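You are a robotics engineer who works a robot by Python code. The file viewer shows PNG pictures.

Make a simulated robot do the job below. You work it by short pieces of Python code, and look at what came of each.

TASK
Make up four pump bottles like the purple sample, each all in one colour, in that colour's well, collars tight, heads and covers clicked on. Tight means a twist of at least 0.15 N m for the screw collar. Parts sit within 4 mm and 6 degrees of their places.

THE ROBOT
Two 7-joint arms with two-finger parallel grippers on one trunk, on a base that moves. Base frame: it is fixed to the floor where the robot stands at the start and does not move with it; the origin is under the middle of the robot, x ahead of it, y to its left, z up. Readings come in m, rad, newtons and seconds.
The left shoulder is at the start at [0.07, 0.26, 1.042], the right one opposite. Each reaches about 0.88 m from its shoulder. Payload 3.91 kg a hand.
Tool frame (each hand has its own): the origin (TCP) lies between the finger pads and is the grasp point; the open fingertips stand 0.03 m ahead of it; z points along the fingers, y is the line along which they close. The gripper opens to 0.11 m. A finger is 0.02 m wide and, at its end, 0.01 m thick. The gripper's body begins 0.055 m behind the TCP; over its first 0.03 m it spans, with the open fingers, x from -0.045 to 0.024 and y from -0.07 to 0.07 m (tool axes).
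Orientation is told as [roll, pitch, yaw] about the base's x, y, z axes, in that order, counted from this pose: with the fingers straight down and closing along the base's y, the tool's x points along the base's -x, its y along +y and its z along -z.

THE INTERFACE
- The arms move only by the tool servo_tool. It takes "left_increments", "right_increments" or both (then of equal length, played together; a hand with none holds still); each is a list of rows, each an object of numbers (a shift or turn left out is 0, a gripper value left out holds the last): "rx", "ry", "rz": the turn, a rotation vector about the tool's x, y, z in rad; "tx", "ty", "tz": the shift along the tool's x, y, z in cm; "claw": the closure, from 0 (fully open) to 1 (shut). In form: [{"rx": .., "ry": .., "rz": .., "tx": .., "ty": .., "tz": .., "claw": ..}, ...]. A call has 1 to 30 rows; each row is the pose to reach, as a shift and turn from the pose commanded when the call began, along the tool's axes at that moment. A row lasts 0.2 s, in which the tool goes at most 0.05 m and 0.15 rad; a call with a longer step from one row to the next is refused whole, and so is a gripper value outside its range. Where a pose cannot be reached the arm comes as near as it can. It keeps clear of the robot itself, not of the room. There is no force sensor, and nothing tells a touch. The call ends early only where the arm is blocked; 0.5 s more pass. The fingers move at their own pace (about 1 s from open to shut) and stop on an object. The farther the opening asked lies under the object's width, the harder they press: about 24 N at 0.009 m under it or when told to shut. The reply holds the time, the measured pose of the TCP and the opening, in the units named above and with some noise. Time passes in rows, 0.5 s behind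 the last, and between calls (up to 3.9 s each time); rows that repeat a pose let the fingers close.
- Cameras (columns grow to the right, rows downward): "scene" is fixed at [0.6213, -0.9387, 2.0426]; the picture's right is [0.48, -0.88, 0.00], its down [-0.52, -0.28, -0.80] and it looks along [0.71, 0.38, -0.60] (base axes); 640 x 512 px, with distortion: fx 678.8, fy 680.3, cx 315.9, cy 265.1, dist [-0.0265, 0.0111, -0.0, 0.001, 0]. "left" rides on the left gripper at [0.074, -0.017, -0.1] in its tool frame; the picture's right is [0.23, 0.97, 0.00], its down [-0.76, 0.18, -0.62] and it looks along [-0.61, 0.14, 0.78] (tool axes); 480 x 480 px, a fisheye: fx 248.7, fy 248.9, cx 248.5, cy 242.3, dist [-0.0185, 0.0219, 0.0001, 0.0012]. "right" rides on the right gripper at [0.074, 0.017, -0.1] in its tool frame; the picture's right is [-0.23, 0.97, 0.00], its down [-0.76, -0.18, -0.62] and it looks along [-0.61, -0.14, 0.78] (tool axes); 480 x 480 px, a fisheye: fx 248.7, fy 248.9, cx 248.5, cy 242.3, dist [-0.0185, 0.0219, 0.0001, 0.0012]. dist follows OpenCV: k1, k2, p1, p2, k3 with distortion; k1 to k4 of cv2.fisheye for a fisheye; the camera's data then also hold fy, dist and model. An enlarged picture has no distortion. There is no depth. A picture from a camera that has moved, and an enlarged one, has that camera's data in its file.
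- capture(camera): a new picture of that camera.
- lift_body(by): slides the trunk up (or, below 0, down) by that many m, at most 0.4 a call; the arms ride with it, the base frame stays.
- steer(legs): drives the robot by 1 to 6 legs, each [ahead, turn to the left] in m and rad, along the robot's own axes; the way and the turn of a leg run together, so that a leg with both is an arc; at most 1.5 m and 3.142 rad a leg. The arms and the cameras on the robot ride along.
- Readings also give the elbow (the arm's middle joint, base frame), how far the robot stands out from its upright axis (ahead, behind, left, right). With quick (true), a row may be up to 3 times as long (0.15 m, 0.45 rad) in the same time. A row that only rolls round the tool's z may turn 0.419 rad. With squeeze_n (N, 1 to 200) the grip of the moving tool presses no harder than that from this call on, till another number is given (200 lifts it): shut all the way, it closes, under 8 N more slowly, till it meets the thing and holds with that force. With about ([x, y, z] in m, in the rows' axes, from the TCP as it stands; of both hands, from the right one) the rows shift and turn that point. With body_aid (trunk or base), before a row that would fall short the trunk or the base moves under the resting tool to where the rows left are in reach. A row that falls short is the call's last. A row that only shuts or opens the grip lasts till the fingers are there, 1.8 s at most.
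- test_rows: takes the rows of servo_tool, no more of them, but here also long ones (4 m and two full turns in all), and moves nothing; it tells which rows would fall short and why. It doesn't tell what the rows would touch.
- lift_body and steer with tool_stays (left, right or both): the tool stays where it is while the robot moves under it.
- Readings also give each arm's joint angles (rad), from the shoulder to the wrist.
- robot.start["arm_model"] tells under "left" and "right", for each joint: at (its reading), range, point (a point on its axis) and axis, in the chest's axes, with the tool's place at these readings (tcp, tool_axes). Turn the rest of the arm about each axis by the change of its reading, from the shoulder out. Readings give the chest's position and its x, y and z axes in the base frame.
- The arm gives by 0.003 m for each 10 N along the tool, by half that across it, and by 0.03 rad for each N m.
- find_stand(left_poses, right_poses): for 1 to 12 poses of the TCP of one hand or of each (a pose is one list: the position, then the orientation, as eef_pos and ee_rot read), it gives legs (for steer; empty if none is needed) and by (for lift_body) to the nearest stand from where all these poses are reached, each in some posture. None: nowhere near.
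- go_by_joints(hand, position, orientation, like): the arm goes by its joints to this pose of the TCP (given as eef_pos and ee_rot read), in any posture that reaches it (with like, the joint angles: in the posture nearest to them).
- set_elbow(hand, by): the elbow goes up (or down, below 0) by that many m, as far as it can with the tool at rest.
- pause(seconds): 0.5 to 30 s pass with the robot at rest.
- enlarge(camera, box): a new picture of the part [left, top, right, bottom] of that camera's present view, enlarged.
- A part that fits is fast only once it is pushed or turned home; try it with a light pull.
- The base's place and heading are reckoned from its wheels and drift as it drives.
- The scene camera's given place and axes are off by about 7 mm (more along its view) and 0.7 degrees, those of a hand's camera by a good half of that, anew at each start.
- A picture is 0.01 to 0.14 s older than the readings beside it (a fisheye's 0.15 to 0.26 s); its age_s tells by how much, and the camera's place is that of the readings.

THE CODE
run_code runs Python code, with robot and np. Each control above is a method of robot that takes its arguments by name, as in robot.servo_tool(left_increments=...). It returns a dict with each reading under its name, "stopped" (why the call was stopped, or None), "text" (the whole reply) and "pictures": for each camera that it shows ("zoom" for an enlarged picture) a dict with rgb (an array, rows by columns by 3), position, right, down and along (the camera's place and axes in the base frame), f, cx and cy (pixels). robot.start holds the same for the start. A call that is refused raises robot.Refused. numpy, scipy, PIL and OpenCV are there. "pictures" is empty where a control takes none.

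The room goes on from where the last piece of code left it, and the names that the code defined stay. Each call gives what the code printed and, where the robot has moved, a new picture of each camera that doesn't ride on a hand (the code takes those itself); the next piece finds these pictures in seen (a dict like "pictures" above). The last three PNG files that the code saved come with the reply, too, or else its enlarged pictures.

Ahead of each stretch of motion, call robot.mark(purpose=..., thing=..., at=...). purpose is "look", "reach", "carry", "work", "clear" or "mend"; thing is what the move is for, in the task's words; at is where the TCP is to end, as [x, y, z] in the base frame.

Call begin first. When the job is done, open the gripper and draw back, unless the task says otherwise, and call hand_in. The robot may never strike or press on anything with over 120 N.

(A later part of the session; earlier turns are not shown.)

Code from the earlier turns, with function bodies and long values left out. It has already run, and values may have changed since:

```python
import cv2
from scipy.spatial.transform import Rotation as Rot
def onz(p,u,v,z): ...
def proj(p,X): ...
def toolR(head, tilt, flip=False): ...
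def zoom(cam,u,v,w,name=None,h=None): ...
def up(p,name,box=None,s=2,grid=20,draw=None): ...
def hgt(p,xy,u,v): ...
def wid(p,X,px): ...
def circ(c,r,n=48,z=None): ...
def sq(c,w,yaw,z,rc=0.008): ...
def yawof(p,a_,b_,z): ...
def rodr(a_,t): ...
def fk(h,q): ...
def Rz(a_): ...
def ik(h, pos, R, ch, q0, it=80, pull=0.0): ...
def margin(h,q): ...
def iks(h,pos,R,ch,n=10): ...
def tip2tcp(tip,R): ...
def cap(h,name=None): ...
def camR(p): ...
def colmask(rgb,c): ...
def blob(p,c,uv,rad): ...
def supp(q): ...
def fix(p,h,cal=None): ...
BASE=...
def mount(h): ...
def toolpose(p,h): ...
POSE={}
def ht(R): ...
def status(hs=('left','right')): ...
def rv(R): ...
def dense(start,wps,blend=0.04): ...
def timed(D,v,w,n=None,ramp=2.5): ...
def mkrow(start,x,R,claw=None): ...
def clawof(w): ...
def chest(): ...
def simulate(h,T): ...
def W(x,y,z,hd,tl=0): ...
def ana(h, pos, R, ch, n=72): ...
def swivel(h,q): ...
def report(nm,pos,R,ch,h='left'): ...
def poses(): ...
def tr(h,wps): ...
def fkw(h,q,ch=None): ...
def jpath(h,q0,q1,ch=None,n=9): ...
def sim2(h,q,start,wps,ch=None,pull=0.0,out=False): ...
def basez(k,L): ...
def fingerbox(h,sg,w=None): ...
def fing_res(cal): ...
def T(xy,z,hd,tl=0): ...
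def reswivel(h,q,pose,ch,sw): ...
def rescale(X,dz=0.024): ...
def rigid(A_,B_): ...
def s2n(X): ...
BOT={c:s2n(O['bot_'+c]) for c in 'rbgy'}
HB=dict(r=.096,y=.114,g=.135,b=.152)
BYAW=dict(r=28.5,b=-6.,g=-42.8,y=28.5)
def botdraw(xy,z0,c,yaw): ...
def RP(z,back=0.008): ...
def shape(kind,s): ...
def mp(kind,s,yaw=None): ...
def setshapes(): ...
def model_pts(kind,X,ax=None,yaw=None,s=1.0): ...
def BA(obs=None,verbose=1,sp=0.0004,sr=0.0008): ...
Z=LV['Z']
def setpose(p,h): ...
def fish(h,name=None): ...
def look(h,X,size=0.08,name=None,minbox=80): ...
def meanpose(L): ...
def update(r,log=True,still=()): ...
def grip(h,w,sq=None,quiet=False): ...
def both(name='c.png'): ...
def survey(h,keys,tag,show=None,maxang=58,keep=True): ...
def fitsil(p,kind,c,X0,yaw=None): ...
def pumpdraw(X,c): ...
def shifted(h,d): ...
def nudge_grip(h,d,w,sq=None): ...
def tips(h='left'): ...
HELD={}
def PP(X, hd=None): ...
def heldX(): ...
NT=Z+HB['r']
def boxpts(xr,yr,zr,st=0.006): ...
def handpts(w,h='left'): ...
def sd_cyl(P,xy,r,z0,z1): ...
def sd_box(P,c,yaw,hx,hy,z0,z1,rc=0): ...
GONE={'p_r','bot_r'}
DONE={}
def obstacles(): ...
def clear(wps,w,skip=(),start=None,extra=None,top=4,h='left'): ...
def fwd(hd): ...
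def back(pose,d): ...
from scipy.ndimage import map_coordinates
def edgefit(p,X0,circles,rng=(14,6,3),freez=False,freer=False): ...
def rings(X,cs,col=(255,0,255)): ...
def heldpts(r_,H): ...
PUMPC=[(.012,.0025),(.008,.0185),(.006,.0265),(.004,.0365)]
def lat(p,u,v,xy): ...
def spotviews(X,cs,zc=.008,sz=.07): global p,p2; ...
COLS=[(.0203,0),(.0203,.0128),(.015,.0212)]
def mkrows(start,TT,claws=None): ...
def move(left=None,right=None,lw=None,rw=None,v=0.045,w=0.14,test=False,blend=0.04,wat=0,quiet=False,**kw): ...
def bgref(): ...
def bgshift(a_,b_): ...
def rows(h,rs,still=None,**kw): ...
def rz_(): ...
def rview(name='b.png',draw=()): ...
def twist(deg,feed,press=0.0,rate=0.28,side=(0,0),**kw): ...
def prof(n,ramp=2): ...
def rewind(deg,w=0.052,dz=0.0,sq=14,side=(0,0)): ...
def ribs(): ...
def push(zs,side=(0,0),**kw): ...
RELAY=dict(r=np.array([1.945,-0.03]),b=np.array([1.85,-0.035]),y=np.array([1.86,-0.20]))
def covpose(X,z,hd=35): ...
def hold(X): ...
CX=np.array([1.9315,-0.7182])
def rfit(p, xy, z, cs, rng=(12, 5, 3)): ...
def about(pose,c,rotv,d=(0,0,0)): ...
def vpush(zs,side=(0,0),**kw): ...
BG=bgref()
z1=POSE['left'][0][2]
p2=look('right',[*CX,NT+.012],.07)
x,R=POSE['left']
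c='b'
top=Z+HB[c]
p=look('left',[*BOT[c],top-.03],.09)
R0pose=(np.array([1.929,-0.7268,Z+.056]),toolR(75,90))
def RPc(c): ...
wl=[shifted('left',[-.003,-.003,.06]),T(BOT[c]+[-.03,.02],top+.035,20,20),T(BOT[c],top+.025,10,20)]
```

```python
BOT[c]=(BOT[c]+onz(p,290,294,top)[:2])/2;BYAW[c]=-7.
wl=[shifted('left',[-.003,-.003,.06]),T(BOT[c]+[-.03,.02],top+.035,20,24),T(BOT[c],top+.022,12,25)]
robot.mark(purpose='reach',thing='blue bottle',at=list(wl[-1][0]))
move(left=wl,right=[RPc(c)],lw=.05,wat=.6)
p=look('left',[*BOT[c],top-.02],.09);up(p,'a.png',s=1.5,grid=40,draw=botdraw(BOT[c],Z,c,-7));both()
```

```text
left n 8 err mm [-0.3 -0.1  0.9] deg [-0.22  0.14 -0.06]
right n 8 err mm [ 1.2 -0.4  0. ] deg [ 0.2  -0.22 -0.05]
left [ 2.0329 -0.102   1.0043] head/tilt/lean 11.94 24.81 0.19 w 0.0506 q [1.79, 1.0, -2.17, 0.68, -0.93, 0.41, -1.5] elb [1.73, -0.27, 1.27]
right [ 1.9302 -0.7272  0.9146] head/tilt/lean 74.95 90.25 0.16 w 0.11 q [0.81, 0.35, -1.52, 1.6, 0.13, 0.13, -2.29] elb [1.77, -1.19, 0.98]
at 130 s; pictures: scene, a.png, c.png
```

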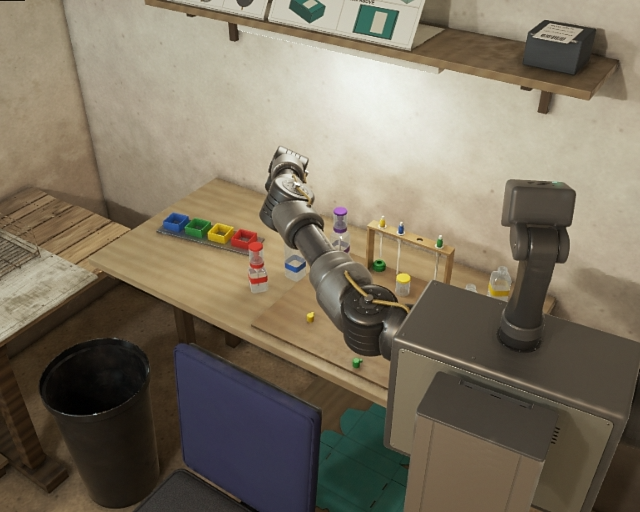

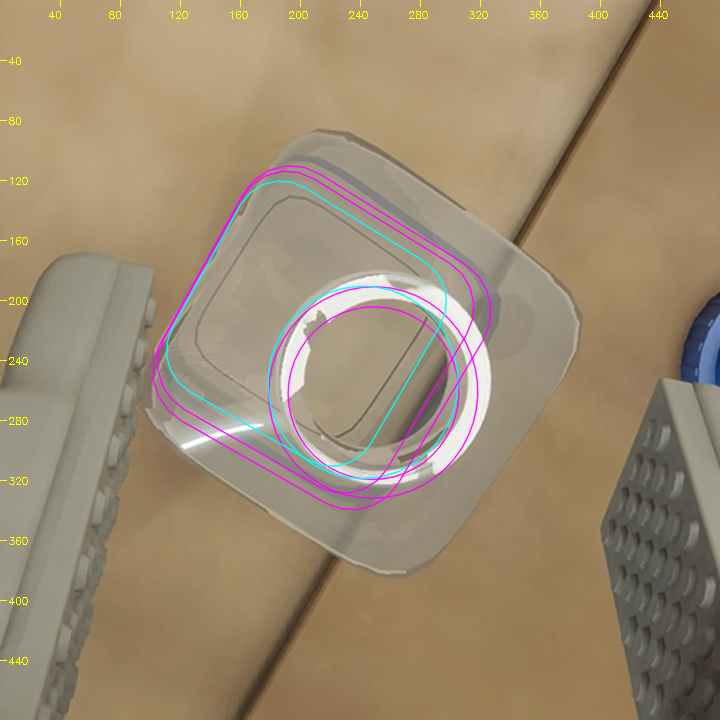

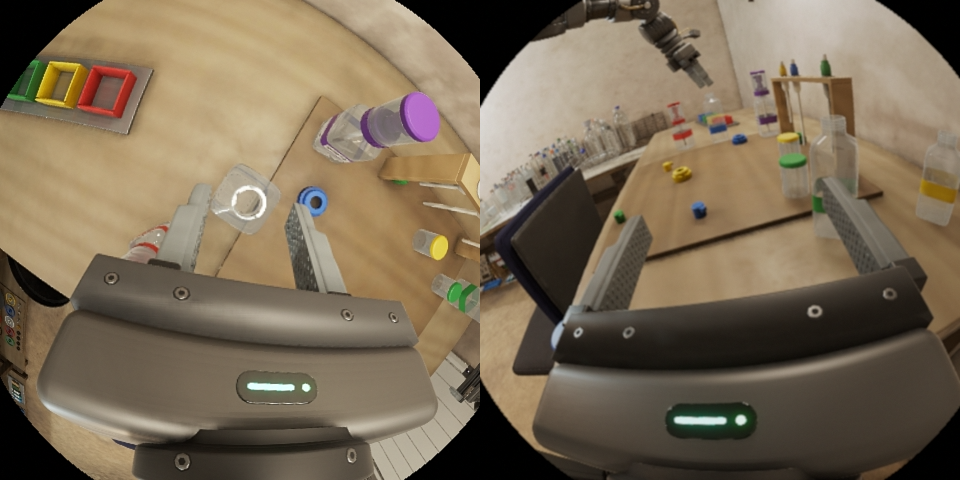

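```python
BOT[c]=onz(p,258,252,top)[:2];BYAW[c]=-8.5
g=T(BOT[c]+.001*fwd(12),top-.0105,12,25)
robot.mark(purpose='reach',thing='blue bottle',at=list(g[0]))
move(left=[g],v=.02,lw=.044)
p=look('left',[*BOT[c],top],.06);X,m_,rr_=edgefit(p,[*BOT[c],top],[(.0124,0),(.0102,0)],rng=(14,5,3));print(X,m_,rr_,POSE['left'][1].T@(X-POSE['left'][0]))
up(p,'a.png',s=1.5,grid=40,draw=botdraw(X[:2],Z,c,BYAW[c]))
```

```text
left n 5 err mm [-0.6  1.5 -1.1] deg [-0.14 -0.23 -0.19]
left [ 2.0359 -0.101   0.9699] head/tilt/lean 11.81 25.19 0.18 w 0.0441 q [1.7, 1.0, -2.14, 0.66, -0.85, 0.41, -1.48] elb [1.73, -0.27, 1.25]
[ 2.0469 -0.0986  0.9542] 0.46 [0.0124 0.0102] [ 0.0035 -0.0002  0.0189]
at 131 s; pictures: scene, a.png
```

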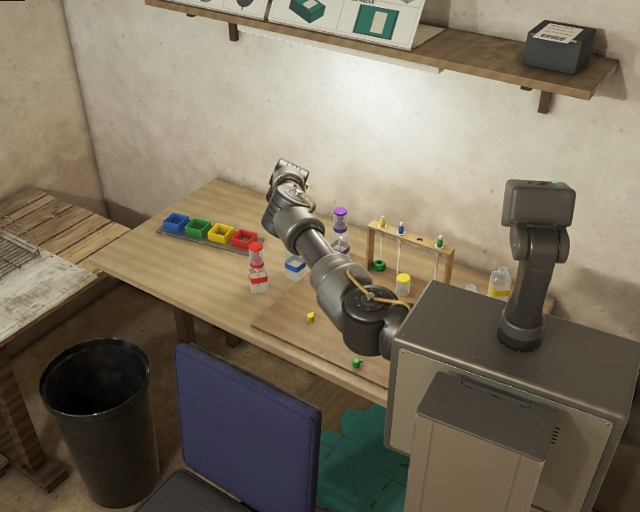

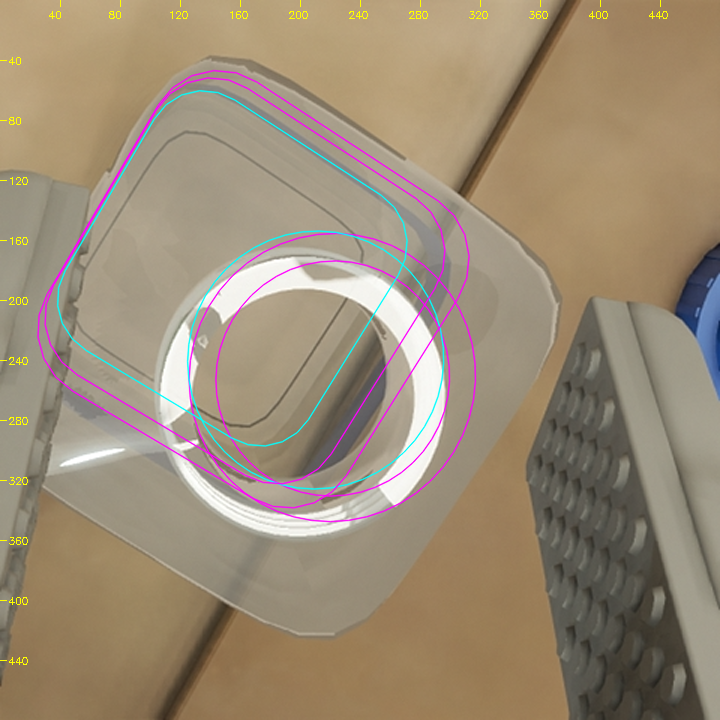

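```python
X=onz(p,202,261,top);rel=POSE['left'][1].T@(X-POSE['left'][0]);print(rel)
nudge_grip('left',POSE['left'][1]@[0,rel[1],0],0,15)
x,R=POSE['left'];X=x+R@[rel[0],0,rel[2]];hold([X[0],X[1],Z]);GONE.add('bot_b');X=heldX()
hd=HELD['hd']+(-15-BYAW[c]);SP=np.array([1.9316,-0.7188])
wl=[PP(X+[0,-.005,.05]),PP([1.99,-.30,Z+.065],hd+3),PP([1.96,-.60,Z+.06],hd),PP([*SP,Z+.03],hd),PP([*SP,Z+.004],hd)]
print(hd,clear(wl,.024,('table','board'),extra=heldpts(.031,.13)));move(left=wl,test=True)
```

```text
[ 0.0022 -0.0025  0.0183]
left [ 2.0362 -0.0988  0.9704] head/tilt/lean 11.8 25.16 0.23 w 0.0239 q [1.69, 0.99, -2.14, 0.63, -0.85, 0.43, -1.48] elb [1.73, -0.27, 1.24]
held at [-0.0641 -0.0002  0.1595]
5.300000000000001 [('other', 23), ('col_b', 24), ('h_b', 32), ('col_y', 42)]
left 18 rows; sim [ 1.8145  0.2003 -1.9488  2.1355 -1.3546 -0.3674  0.4506] 0.0001490098102580106
every row is in reach
at 133 s; pictures: scene
```

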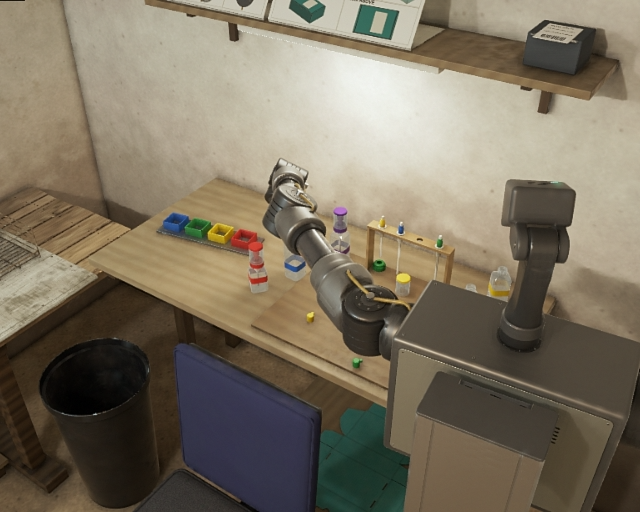

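```python
robot.mark(purpose='carry',thing='blue bottle',at=list(wl[-1][0]))
move(left=wl,blend=.04)
X=heldX();print(X)
def botviews(X,c):
    global p,p2
    p=look('left',[*X[:2],X[2]+HB[c]-.03],0.1);up(p,'a.png',s=1.5,grid=40,draw=botdraw(X[:2],X[2],c,-15))
    p2=look('right',[*X[:2],X[2]+HB[c]-.025],0.11);up(p2,'b.png',s=1.5,grid=40,draw=botdraw(X[:2],X[2],c,-15)+[(sq(X[:2],.05,-15,X[2]+HB[c]-.03,.01),(0,255,255))])
botviews(X,c)
```

```text
left n 18 err mm [ 1.3 -2.1 -3.6] deg [0.28 0.06 0.36]
left [ 1.9232 -0.722   0.9708] head/tilt/lean 5.66 25.13 -0.28 w 0.0239 q [1.89, 0.15, -2.07, 2.13, -1.23, -0.35, 0.47] elb [1.87, -0.54, 1.34]
[ 1.9328 -0.72    0.7991]
at 137 s; pictures: scene, a.png, b.png
```

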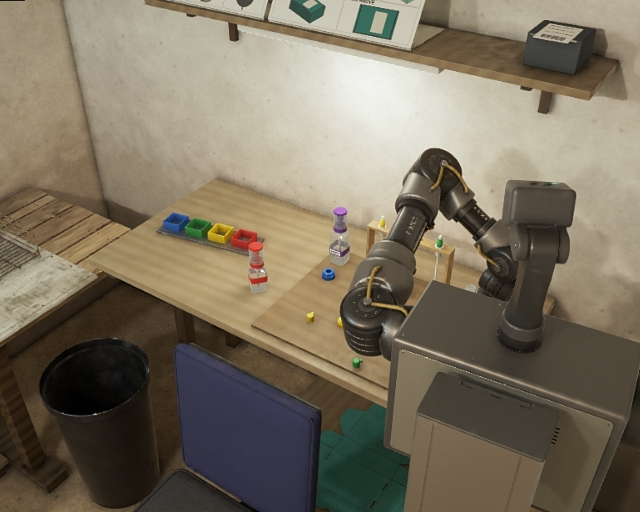

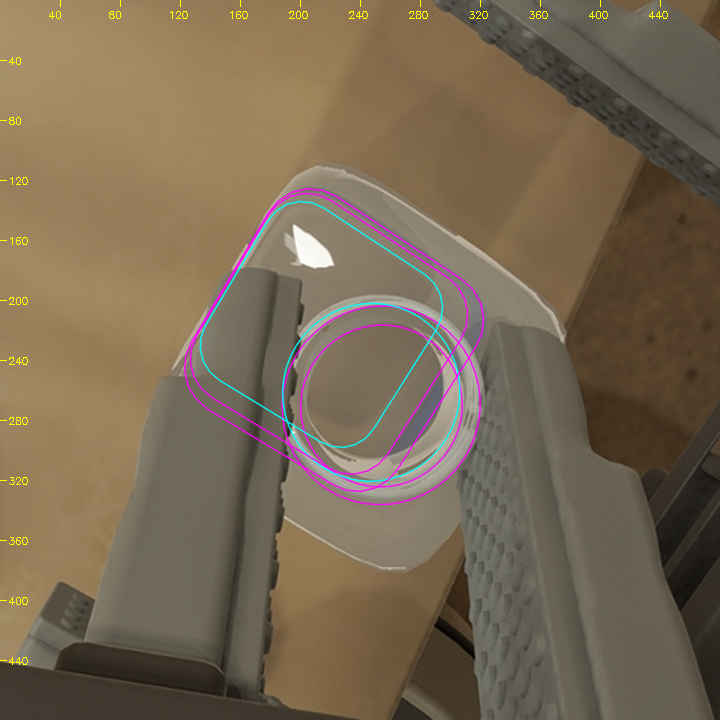

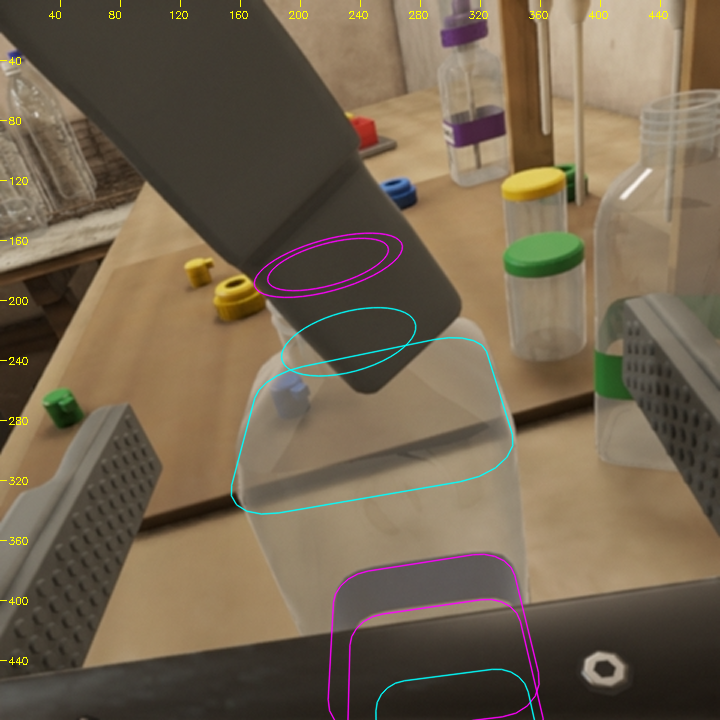

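```python
move(left=[shifted('left',[-.001,.001,-.0035])],v=.008,quiet=True)
robot.mark(purpose='clear',thing='blue bottle',at=list(POSE['left'][0]))
grip('left',0.042,quiet=True)
robot.mark(purpose='reach',thing='blue bottle (right hand holds it)',at=list(POSE['right'][0]))
grip('right',0,200)
NT=Z+HB[c];k='p_'+c;pr=BASE[k]
wl=[shifted('left',[0,0,.05]),T([2.05,-0.52],1.04,5,22),T(pr+[.001,.002,0],pr[2]+.048,5,20)]
print(clear(wl,.04));robot.mark(purpose='reach',thing='blue pump',at=list(wl[-1][0]))
move(left=wl,lw=.04)
o=survey('left',[k,'p_y'],'L15','a.png',62,keep=False)
p2=look('right',[*SP,NT-.01],0.06);up(p2,'b.png',s=1.5,grid=40,draw=botdraw(SP,Z,c,-15))
p=look('left',pr+[0,0,.015],0.06);up(p,'c.png',s=1.5,grid=40,draw=pumpdraw(o[k],c))
```

```text
left n 3 err mm [0.5 0.1 3. ] deg [-0.1  -0.01  0.02]
right [ 1.9296 -0.7269  0.9143] head/tilt/lean 74.95 90.16 0.28 w 0.0493 q [0.82, 0.35, -1.52, 1.6, 0.13, 0.12, -2.29] elb [1.77, -1.19, 0.98]
[('p_b', 14), ('other', 17), ('p_y', 23), ('p_g', 40)]
left n 13 err mm [ 1.9 -0.8 -0.3] deg [-0.12 -0.12 -0.45]
left [ 2.1611 -0.3775  1.0452] head/tilt/lean 4.55 20.11 0.13 w 0.0397 q [1.88, 0.55, -2.25, 0.88, -0.99, 0.37, -1.04] elb [1.83, -0.39, 1.32]
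p_b [ 2.1709 -0.3754] d [2.5 2.5] grow -0.0 med 0.39 rad 51 
p_y [ 2.1772 -0.3157] d [2.1 2.7] grow 0.5 med 0.44 rad 49
at 143 s; pictures: scene, a.png, b.png, c.png
```

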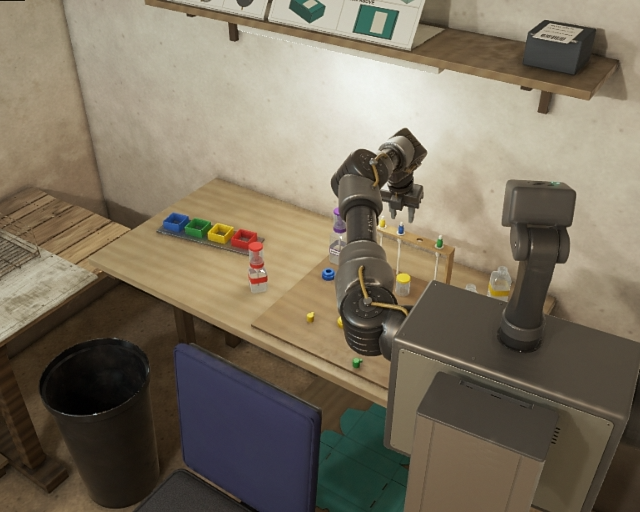

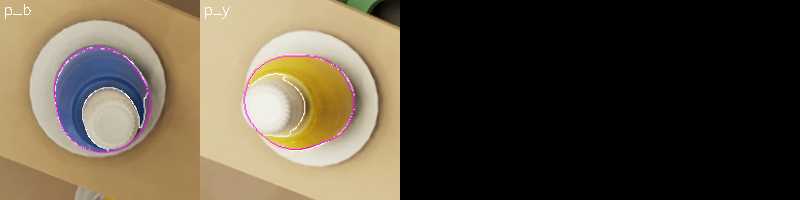

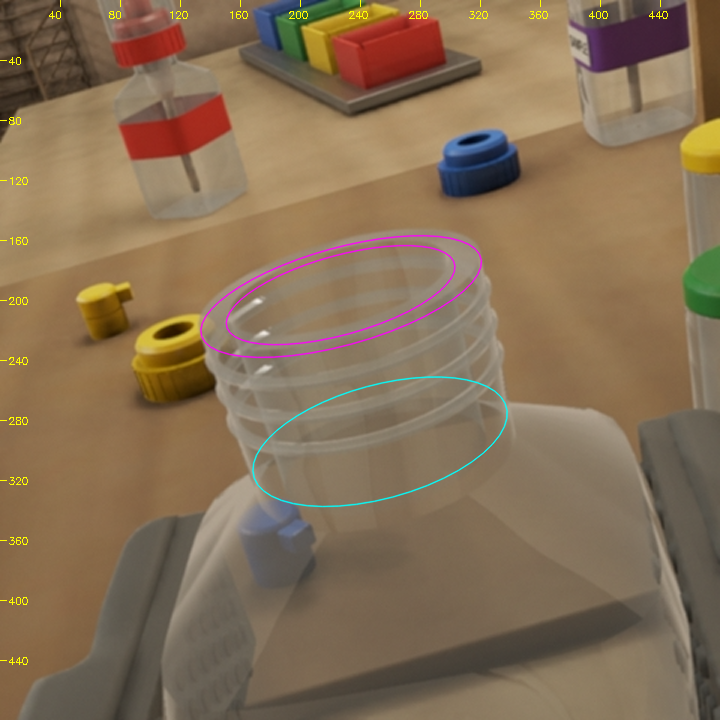

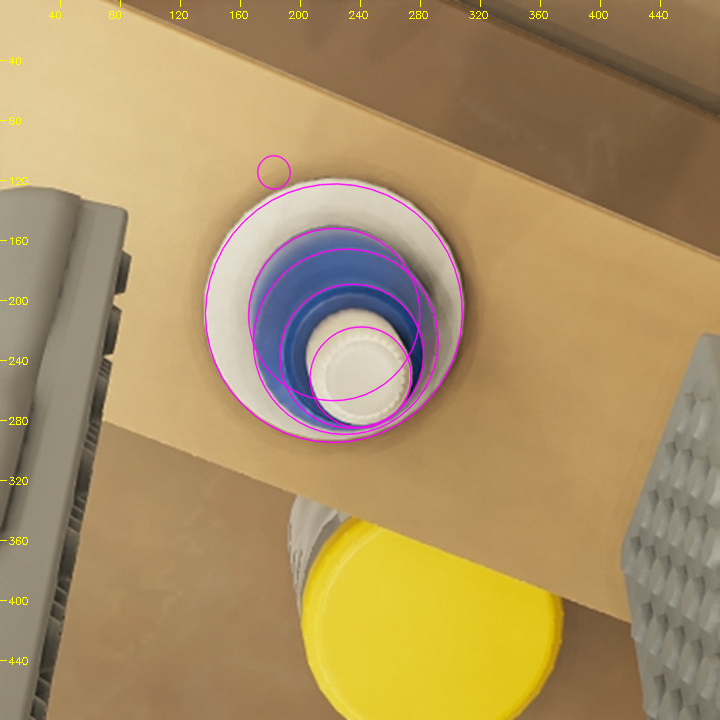

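```python
def pick_pump(c,pr):
    global p
    k='p_'+c;g=T(pr,pr[2]+.0085,5,20);robot.mark(purpose='reach',thing=NAME[c]+' pump',at=list(g[0]))
    move(left=[g],v=.025,quiet=True)
    o=survey('left',[k],'x',None,62,keep=False);x,R=POSE['left'];rel=R.T@(o[k]-x);print('rel',rel)
    p=look('left',pr+[0,0,.015],0.06);up(p,'a.png',s=1.5,grid=40,draw=pumpdraw(o[k],c))
    assert abs(rel[1])<.005 and abs(rel[0]+.003)<.005
    nudge_grip('left',R@[0,rel[1],0],0,15)
    x,R=POSE['left'];X=x+R@[rel[0],0,rel[2]];X[2]=pr[2];hold(X);GONE.add(k)
    p=look('left',pr+[0,0,.015],0.06);up(p,'b.png',s=1.5,grid=40,draw=pumpdraw(heldX(),c))
NAME=dict(r='red',b='blue',y='yellow',g='green')
def pumpdraw(X,c):
    L=HB[c]-.0088
    return [(circ(X+[0,0,z],r_),(255,0,255)) for r_,z in[(.012,.002),(.008,.0177),(.004,.0355),(.0026,-L)]]
pick_pump(c,o[k])
def pumppath(c):
    X0=heldX();L=HB[c]-.0088;zt=max(X0[2]+L+.03,NT+L+.035)
    return [PP(X0+[0,0,L+.012]),PP([X0[0]-.01,X0[1],zt]),PP([2.05,-0.52,zt],0),PP([*SP,NT+L+.035],-8),PP([*SP,NT+L+.008],-8)]
wl=pumppath(c);move(left=wl,test=True);zoom('scene',405,250,106,'c.png');
```

```text
left n 4 err mm [-2.6  1.  -1.3] deg [0.35 0.08 0.19]
p_b [ 2.1694 -0.3749] d [1. 3.] grow -1.4 med 0.67 rad 51 POOR
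rel [-0.0014  0.0008  0.0371]
left [ 2.1587 -0.3755  1.0054] head/tilt/lean 5.08 19.92 -0.25 w 0.015 q [1.82, 0.56, -2.24, 0.9, -0.94, 0.32, -1.02] elb [1.83, -0.39, 1.3]
held at [-0.0017  0.      0.0379]
left 17 rows; sim [ 2.2011  0.3475 -1.8063  2.1123 -1.2693  0.1519  0.0597] 9.332583634394593e-05
every row is in reach
at 146 s; pictures: scene, a.png, b.png, c.png
```

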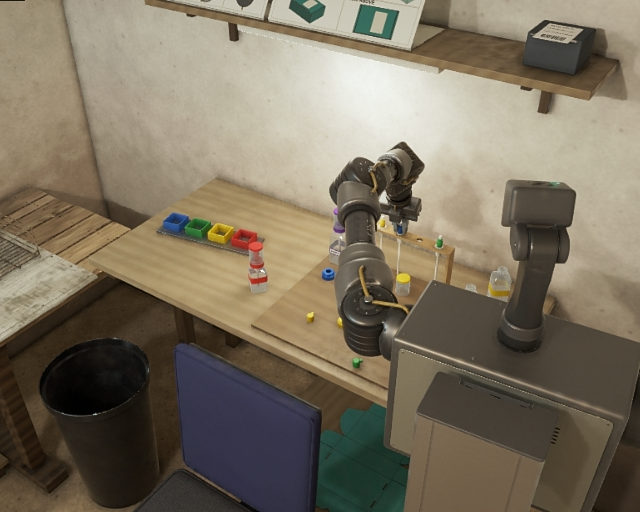

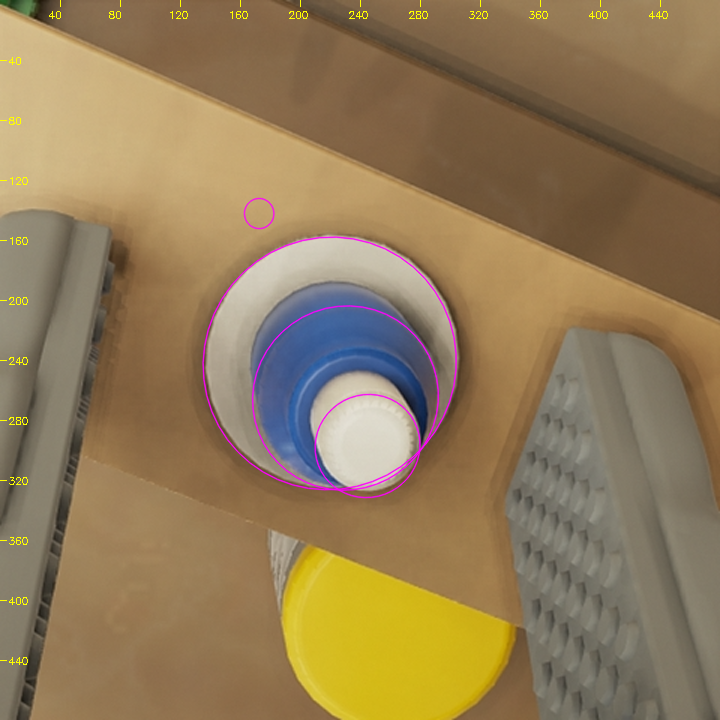

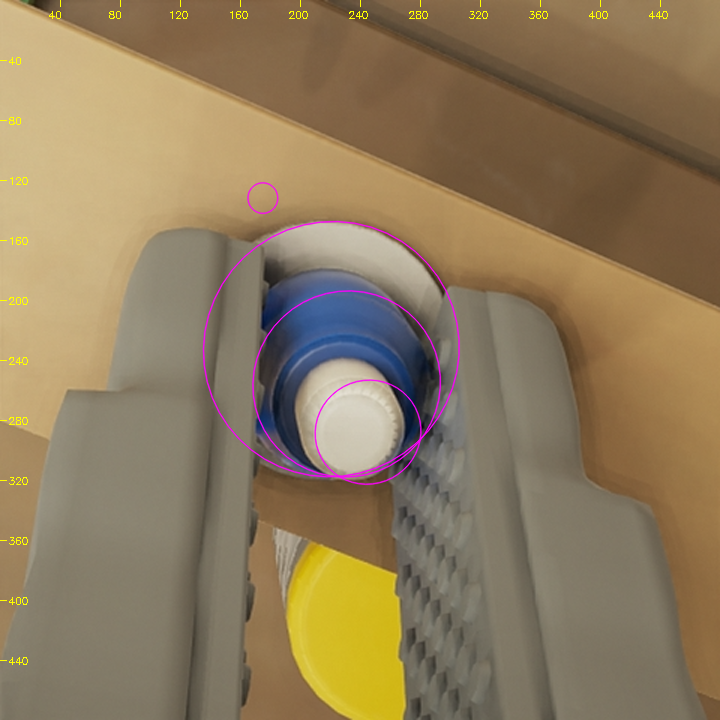

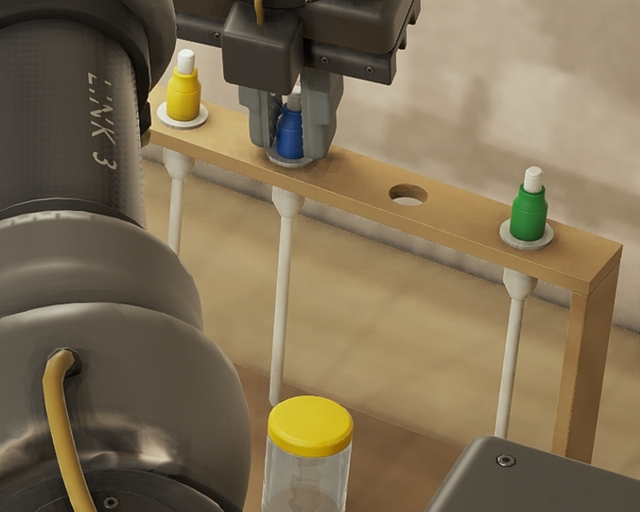

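```python
robot.mark(purpose='carry',thing='blue pump',at=list(wl[-1][0]))
move(left=wl,v=0.04,blend=0.02)
def pumpviews():
    global p,p2
    X=heldX();print(X)
    p=look('left',[*SP,NT+.01],0.08);up(p,'a.png',s=1.5,grid=40,draw=botdraw(SP,Z,c,-15)[:3]+pumpdraw(X,c))
    p2=look('right',[*SP,NT+.012],0.07);up(p2,'b.png',s=1.5,grid=40,draw=botdraw(SP,Z,c,-15)[:3]+pumpdraw(X,c))
pumpviews()
```

```text
left n 18 err mm [-3.  -1.8  0.7] deg [0.16 0.2  0.14]
left [ 1.9174 -0.719   1.1458] head/tilt/lean -7.86 19.7 -0.13 w 0.015 q [2.27, 0.32, -1.9, 2.12, -1.17, 0.17, 0.08] elb [1.79, -0.48, 1.46]
[ 1.9285 -0.7205  1.1096]
at 150 s; pictures: scene, a.png, b.png
```

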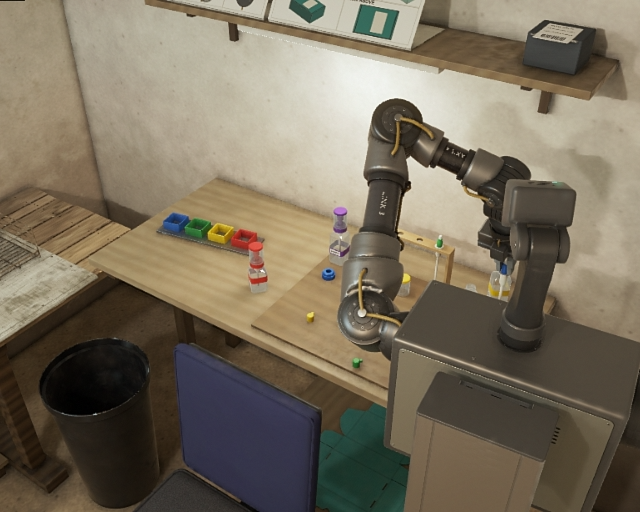

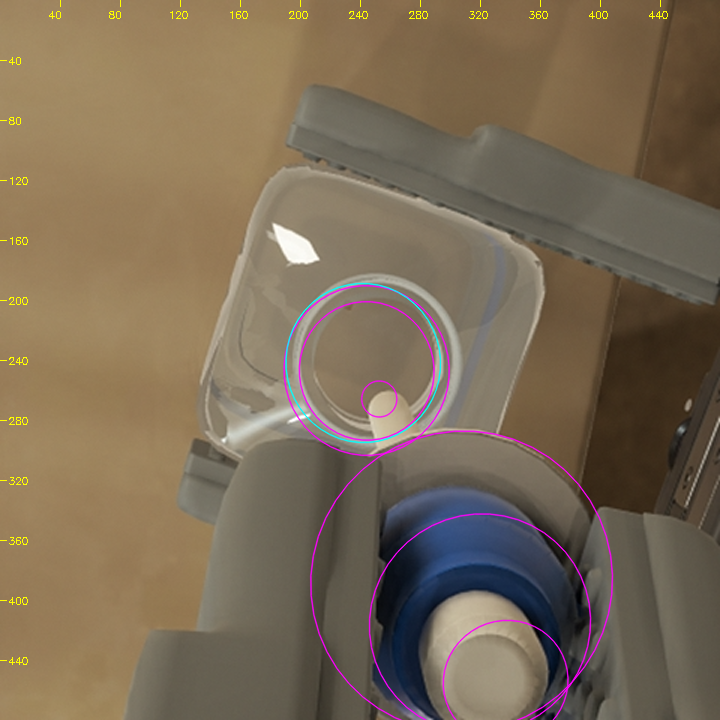

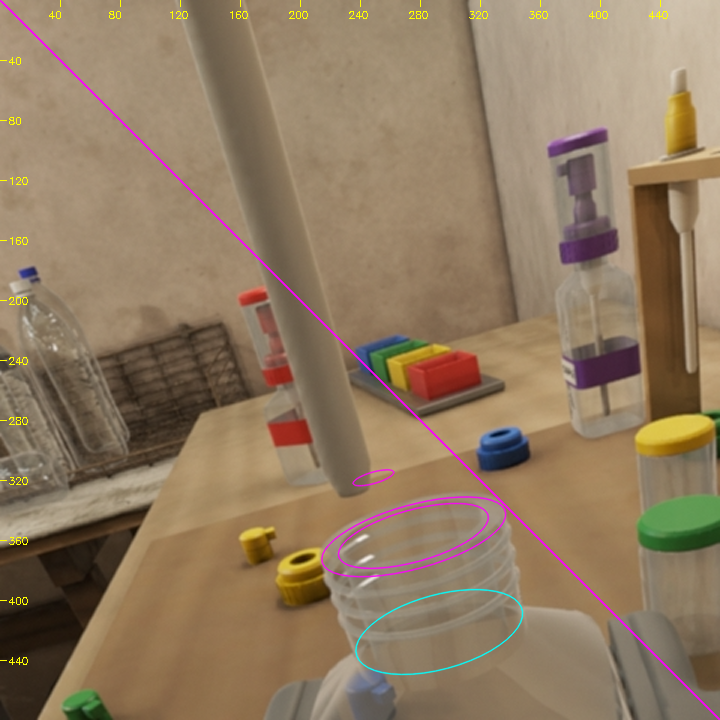

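```python
tz=lat(p2,235,327,SP);nz=lat(p2,277,355,SP);print(tz,nz);drop=tz[1]-nz[1]+HB[c]-.0088;print(drop)
def fl_(f,l,hd=-8): return np.r_[f*fwd(hd)+l*fwd(hd+90),0]*1e-3
robot.mark(purpose='carry',thing='blue pump',at=list(POSE['left'][0]+fl_(4.5,1.1)-[0,0,drop]))
move(left=[shifted('left',fl_(6,2)+[0,0,-.002]),shifted('left',fl_(5.5,1.7)+[0,0,-.04]),shifted('left',fl_(4.5,1.1)+[0,0,-drop+.03]),shifted('left',fl_(4.5,1.1)+[0,0,-drop+.002])],v=.022,blend=.004)
pumpviews()
```

```text
(-5.9, 0.9615) (0.5, 0.9542)
0.15399999999999997
left n 10 err mm [ 4.6 -0.1  1.2] deg [-0.21 -0.12 -0.08]
left [ 1.9266 -0.7187  0.995 ] head/tilt/lean -7.94 19.85 0.06 w 0.0147 q [1.95, 0.26, -2.05, 2.12, -1.1, -0.22, 0.09] elb [1.86, -0.5, 1.36]
[ 1.9378 -0.7203  0.9588]
at 153 s; pictures: scene, a.png, b.png
```

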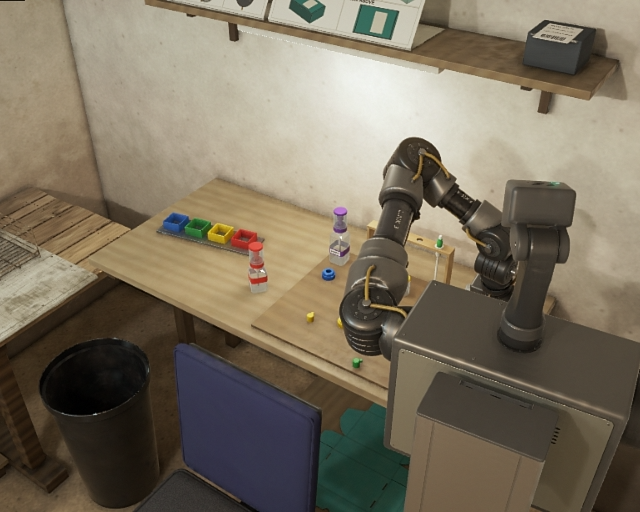

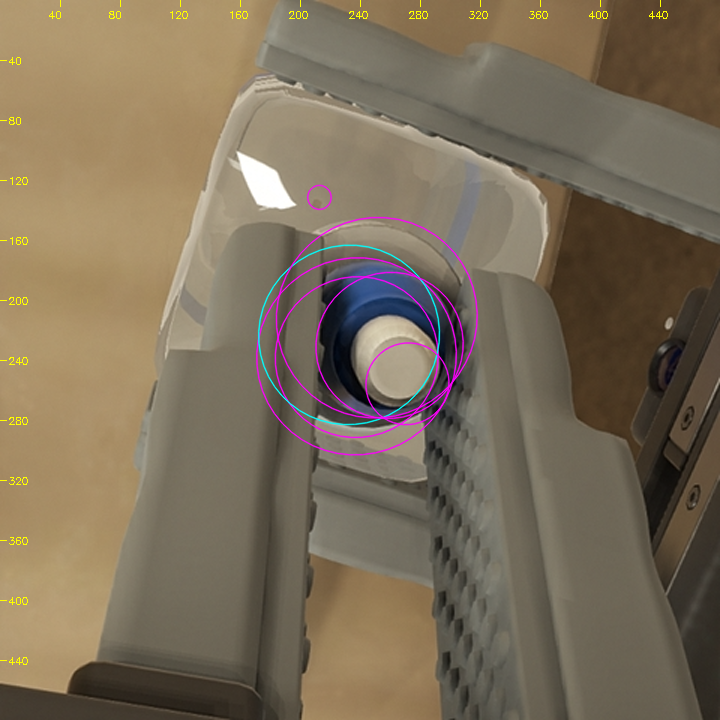

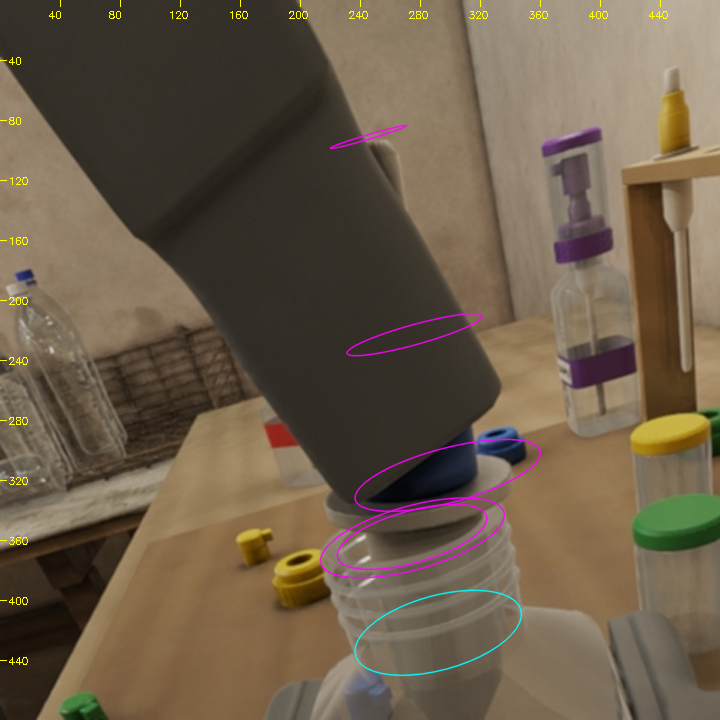

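```python
nudge_grip('left',fl_(-1.6,0)+[0,0,-.0022],0.04)
k='col_b';X=BASE[k]
def colpose(X,hd,tl,z=0): return T(X[:2]+.01*np.sin(np.radians(tl))*.6*fwd(hd),X[2]+.003+.01*np.sin(np.radians(tl))+z,hd,tl)
for hd in (20,35,50,65):
    for tl in (12,18,25):
        pose=colpose(X,hd,tl);qq,e,P=ik('left',*pose,chest(),[1.4,.8,-2.1,.6,-.8,.3,-.9],pull=.05)
        print(hd,tl,'err %.3f'%e,qq.round(2),clear([pose],.056,(k,'board','table'),start=False,top=2))
```

```text
left [ 1.9254 -0.7174  0.9926] head/tilt/lean -7.94 19.89 0.1 w 0.0397 q [1.95, 0.26, -2.05, 2.12, -1.1, -0.22, 0.09] elb [1.85, -0.5, 1.36]
20 12 err 0.000 [ 1.39  0.61 -2.53  0.33 -0.59  0.76 -0.88] [('sample', 1), ('post1', 53)]
20 18 err 0.000 [ 1.36  0.74 -1.89  0.48 -0.88  0.26 -1.31] [('sample', 11), ('post1', 60)]
20 25 err 0.000 [ 1.28  0.92 -1.62  0.79 -0.82 -0.04 -1.32] [('sample', 26), ('post1', 68)]
35 12 err 0.000 [ 1.39  0.58 -2.55  0.31 -0.64  0.74 -0.63] [('sample', 19), ('post1', 45)]
35 18 err 0.000 [ 1.36  0.71 -1.85  0.45 -0.94  0.16 -1.08] [('sample', 22), ('post1', 48)]
35 25 err 0.000 [ 1.27  0.88 -1.57  0.78 -0.89 -0.19 -1.08] [('sample', 27), ('post1', 53)]
50 12 err 0.009 [ 1.34  0.52 -2.49  0.17 -0.78  0.75 -0.5 ] [('sample', 18), ('post1', 44)]
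50 18 err 0.000 [ 1.38  0.62 -2.04  0.36 -0.94  0.25 -0.74] [('sample', 18), ('post1', 44)]
50 25 err 0.000 [ 1.28  0.8  -1.55  0.69 -0.97 -0.28 -0.85] [('sample', 18), ('post1', 44)]
65 12 err 0.024 [ 1.39  0.61 -2.08  0.34 -1.02  0.32 -0.49] [('sample', 1), ('post1', 37)]
65 18 err 0.000 [ 1.4   0.53 -2.49  0.34 -0.82  0.52 -0.19] [('sample', 10), ('post1', 37)]
65 25 err 0.000 [ 1.31  0.67 -1.6   0.45 -1.04 -0.27 -0.66] [('sample', 12), ('post1', 37)]
at 154 s; pictures: scene
```

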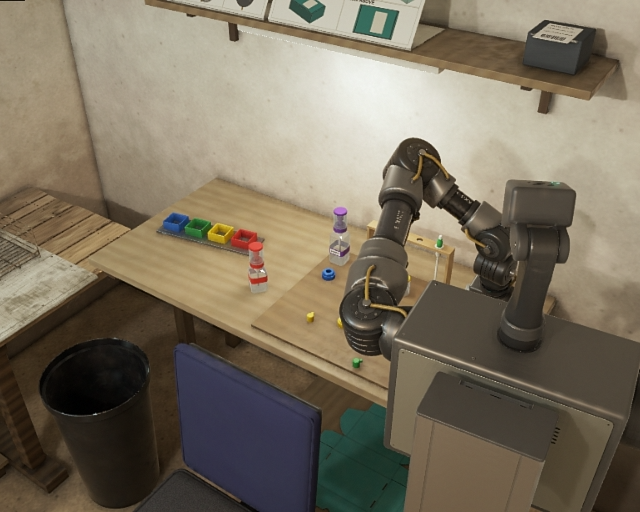

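```python
hv=colpose(X,35,18,.04)
wl=[shifted('left',[0,0,.05]),T([2.0,-.45],1.0,15,19),T([2.045,-.24],.90,35,18),hv]
print(clear(wl,.056));robot.mark(purpose='reach',thing='blue collar',at=list(hv[0]))
move(left=wl,lw=.056,wat=.2,blend=.05)
o=survey('left',[k],'L16','a.png',62,keep=False);both()
p2=look('right',[*SP,NT+.012],0.06);up(p2,'b.png',s=1.5,grid=40,draw=rings([*SP,NT],PUMPC))
```

```text
[('col_b', 23), ('sample', 24), ('other', 33), ('board', 43)]
left n 17 err mm [-1.2 -1.4  1.1] deg [ 0.01 -0.12 -0.1 ]
left [ 2.072  -0.1999  0.8841] head/tilt/lean 34.9 18.11 0.06 w 0.0557 q [1.56, 0.78, -2.17, 0.73, -0.87, 0.23, -0.83] elb [1.79, -0.33, 1.21]
col_b [ 2.0785 -0.1913] d [-0.8  3. ] grow -0.8 med 0.43 rad 125
at 157 s; pictures: scene, a.png, c.png, b.png
```

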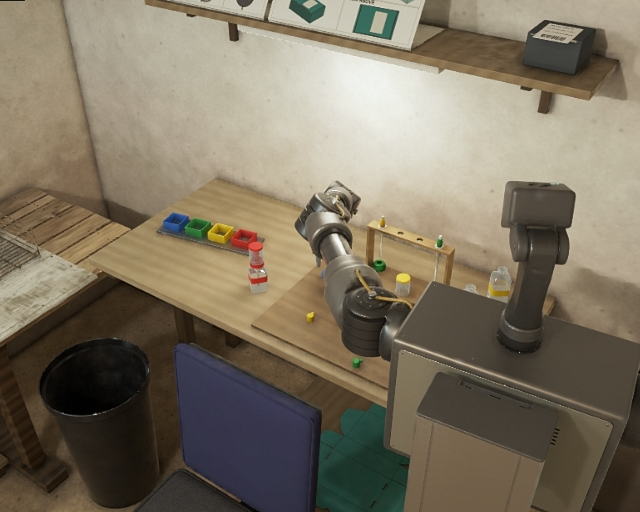

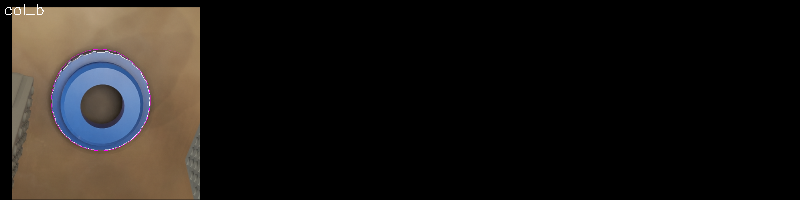

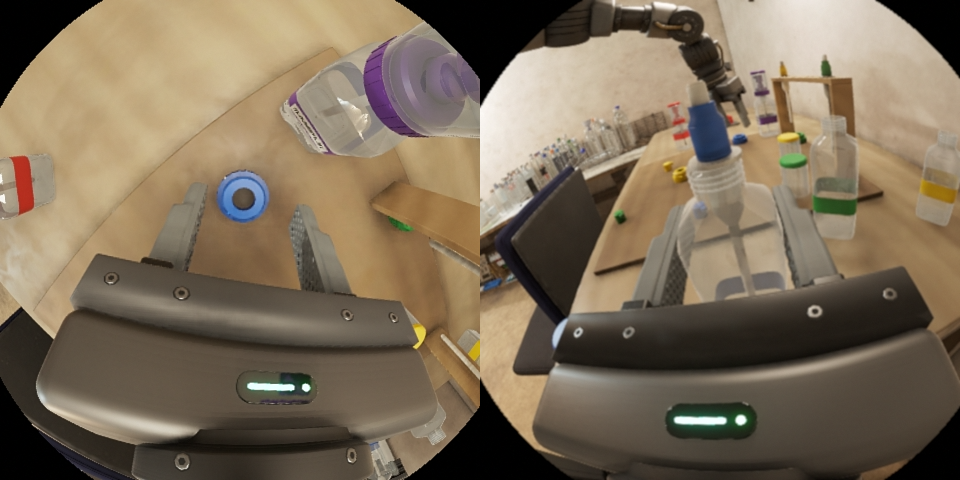

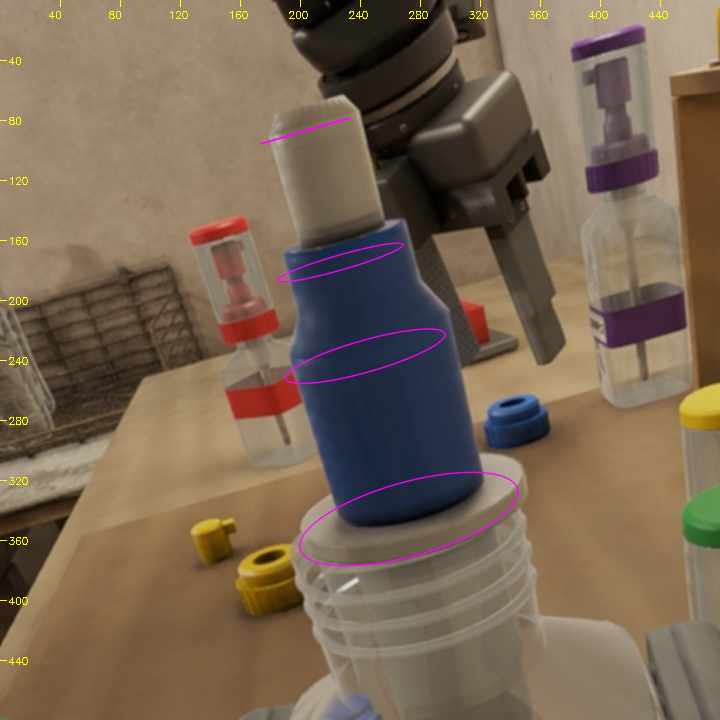

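```python
COLC=[(.0088,.0212),(.0152,.0212),(.0202,.0128)]
def gridfit(p,X0,cs,rad=.004,st=.0005):
    # coarse search for the strongest edges along the circles, then refine
    im=cv2.GaussianBlur(p['rgb'].astype(np.float32),(0,0),1.6);G=np.sqrt((cv2.Sobel(im,cv2.CV_32F,1,0)**2+cv2.Sobel(im,cv2.CV_32F,0,1)**2).sum(2));G=np.sqrt(G)
    P=np.concatenate([circ([0,0,c_[1]],c_[0],60)[:-1][(np.abs((np.arange(60)*6-c_[2]+180)%360-180)<c_[3]) if len(c_)>2 else slice(None)] for c_ in cs]);best=(-1,None)
    for dx in np.arange(-rad,rad+1e-6,st):
        for dy in np.arange(-rad,rad+1e-6,st):
            q=proj(p,P+X0+[dx,dy,0]);s=map_coordinates(G,[q[:,1],q[:,0]],order=1).mean()
            if s>best[0]: best=(s,np.array(X0)+[dx,dy,0])
    return edgefit(p,best[1],cs,rng=(4,3))[0]
def pick_collar(c,X,hd,tl):
    global p
    k='col_'+c;g=colpose(X,hd,tl);robot.mark(purpose='reach',thing=NAME[c]+' collar',at=list(g[0]))
    move(left=[g],v=.025,quiet=True)
    p=look('left',X+[0,0,.015],.06);X1=gridfit(p,X,COLC,.005);x,R=POSE['left'];rel=R.T@(X1-x);print('rel',rel,X1-X);up(p,'a.png',s=1.2,grid=40,draw=rings(X1,COLC))
    assert abs(rel[1])<.005 and np.linalg.norm(X1-X)<.006
    nudge_grip('left',R@[0,rel[1],0],0,18)
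    x,R=POSE['left'];X1=x+R@[rel[0],0,rel[2]];X1[2]=X[2];p=look('left',X+[0,0,.015],.06);X1=gridfit(p,X1,COLC,.003);hold(X1);GONE.add(k);up(p,'b.png',s=1.2,grid=40,draw=rings(X1,COLC))
pick_collar(c,o[k],35,18)
X=heldX();hd=20
wl=[PP(X+[-.01,-.012,.06]),PP([2.0,-.40,NT+.04],28),PP([*SP,NT+.066],hd),PP([*SP,NT+.046],hd)]
print(clear(wl,.039,('board',),extra=heldpts(.0205,.021)))
cone=[PP([*SP,NT-.004],h_) for h_ in range(hd,hd-151,-15)]
print(clear(cone,.039,start=False));move(left=wl+cone,test=True)
```

```text
left n 5 err mm [-0.2  1.6 -1.2] deg [-0.01 -0.14  0.4 ]
rel [-0.0046  0.0002  0.0337] [-0.0011  0.0006  0.    ]
left [ 2.0727 -0.1936  0.8421] head/tilt/lean 35.39 18.11 0.09 w 0.0393 q [1.44, 0.72, -2.18, 0.56, -0.79, 0.31, -0.83] elb [1.8, -0.34, 1.17]
held at [-0.006  -0.0002  0.0335]
[('table', 10), ('sample', 26), ('post1', 51), ('bar', 54)]
[('other', 25), ('bot_g', 115), ('cov_b', 147), ('table', 154)]
left 37 rows; sim [ 1.8321  0.381  -1.9898  1.7155 -1.0186  0.4466 -2.4566] 0.00018250041963193908
every row is in reach
at 160 s; pictures: scene, a.png, b.png
```

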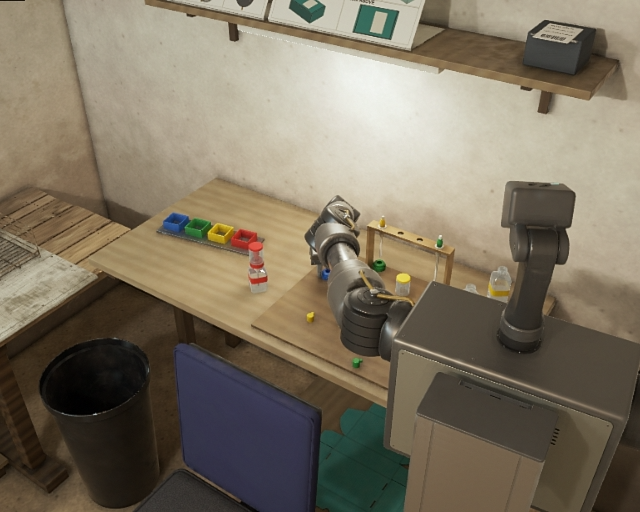

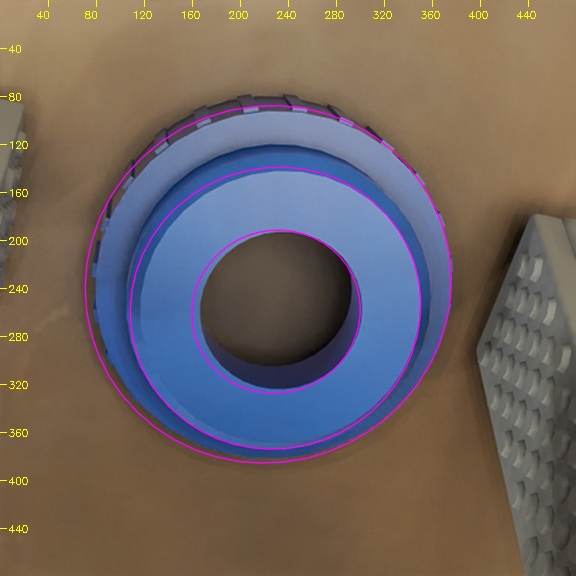

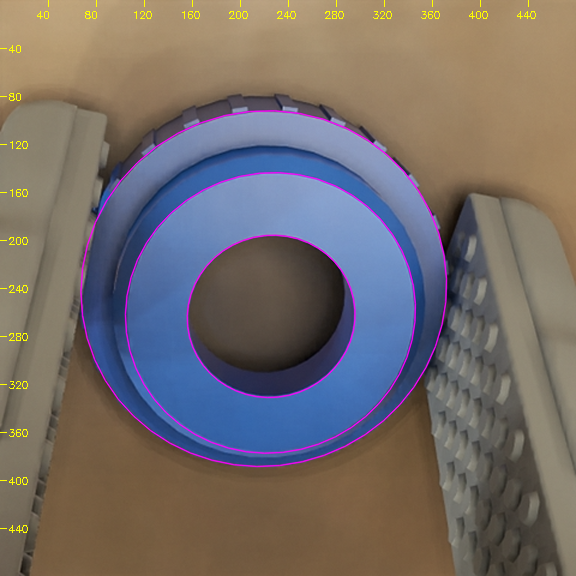

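```python
def timed(D,v,w,n=None,ramp=2.5,tail=3.6):
    c=np.r_[0,np.cumsum([max(np.linalg.norm(D[i+1][0]-D[i][0])/v,np.linalg.norm(rv(D[i][1].T@D[i+1][1]))/w,1e-9) for i in range(len(D)-1)])]
    def speeds(n): t=np.arange(n)+.5;return np.minimum(1,np.minimum(t/ramp,((n-t)/tail)**2.2))
    if n is None:
        N=3
        while speeds(N).sum()<c[-1]: N+=1
        return N
    sp=speeds(n);u=np.cumsum(sp)/sp.sum()*c[-1];out=[]
    for x in u:
        f=np.interp(x,c,np.arange(len(D)));i=min(int(f),len(D)-2);f-=i
        out.append((D[i][0]*(1-f)+D[i+1][0]*f,D[i][1]@Rot.from_rotvec(f*rv(D[i][1].T@D[i+1][1])).as_matrix()))
    return out
robot.mark(purpose='carry',thing='blue collar',at=list(wl[-1][0]))
move(left=wl,blend=.04)
def colviews():
    global p,p2,X
    X=heldX();print(X)
    p=look('left',[*SP,NT+.03],0.08);up(p,'a.png',s=1.5,grid=40,draw=rings(X,COLC)+rings([*SP,NT],PUMPC,(0,255,255)))
    p2=look('right',[*SP,(NT+.02+X[2])/2],0.07);up(p2,'b.png',s=1.5,grid=40,draw=rings(X,COLS)+rings([*SP,NT],PUMPC,(0,255,255)))
colviews()
```

```text
left n 18 err mm [-1.  -0.2 -0.1] deg [0.15 0.39 0.09]
left [ 1.9262 -0.7208  1.0338] head/tilt/lean 20.09 17.79 -0.28 w 0.0393 q [2.07, 0.15, -2.05, 2.04, -1.19, 0.02, 0.61] elb [1.84, -0.54, 1.4]
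[ 1.9304 -0.7189  1.0001]
at 164 s; pictures: scene, a.png, b.png
```

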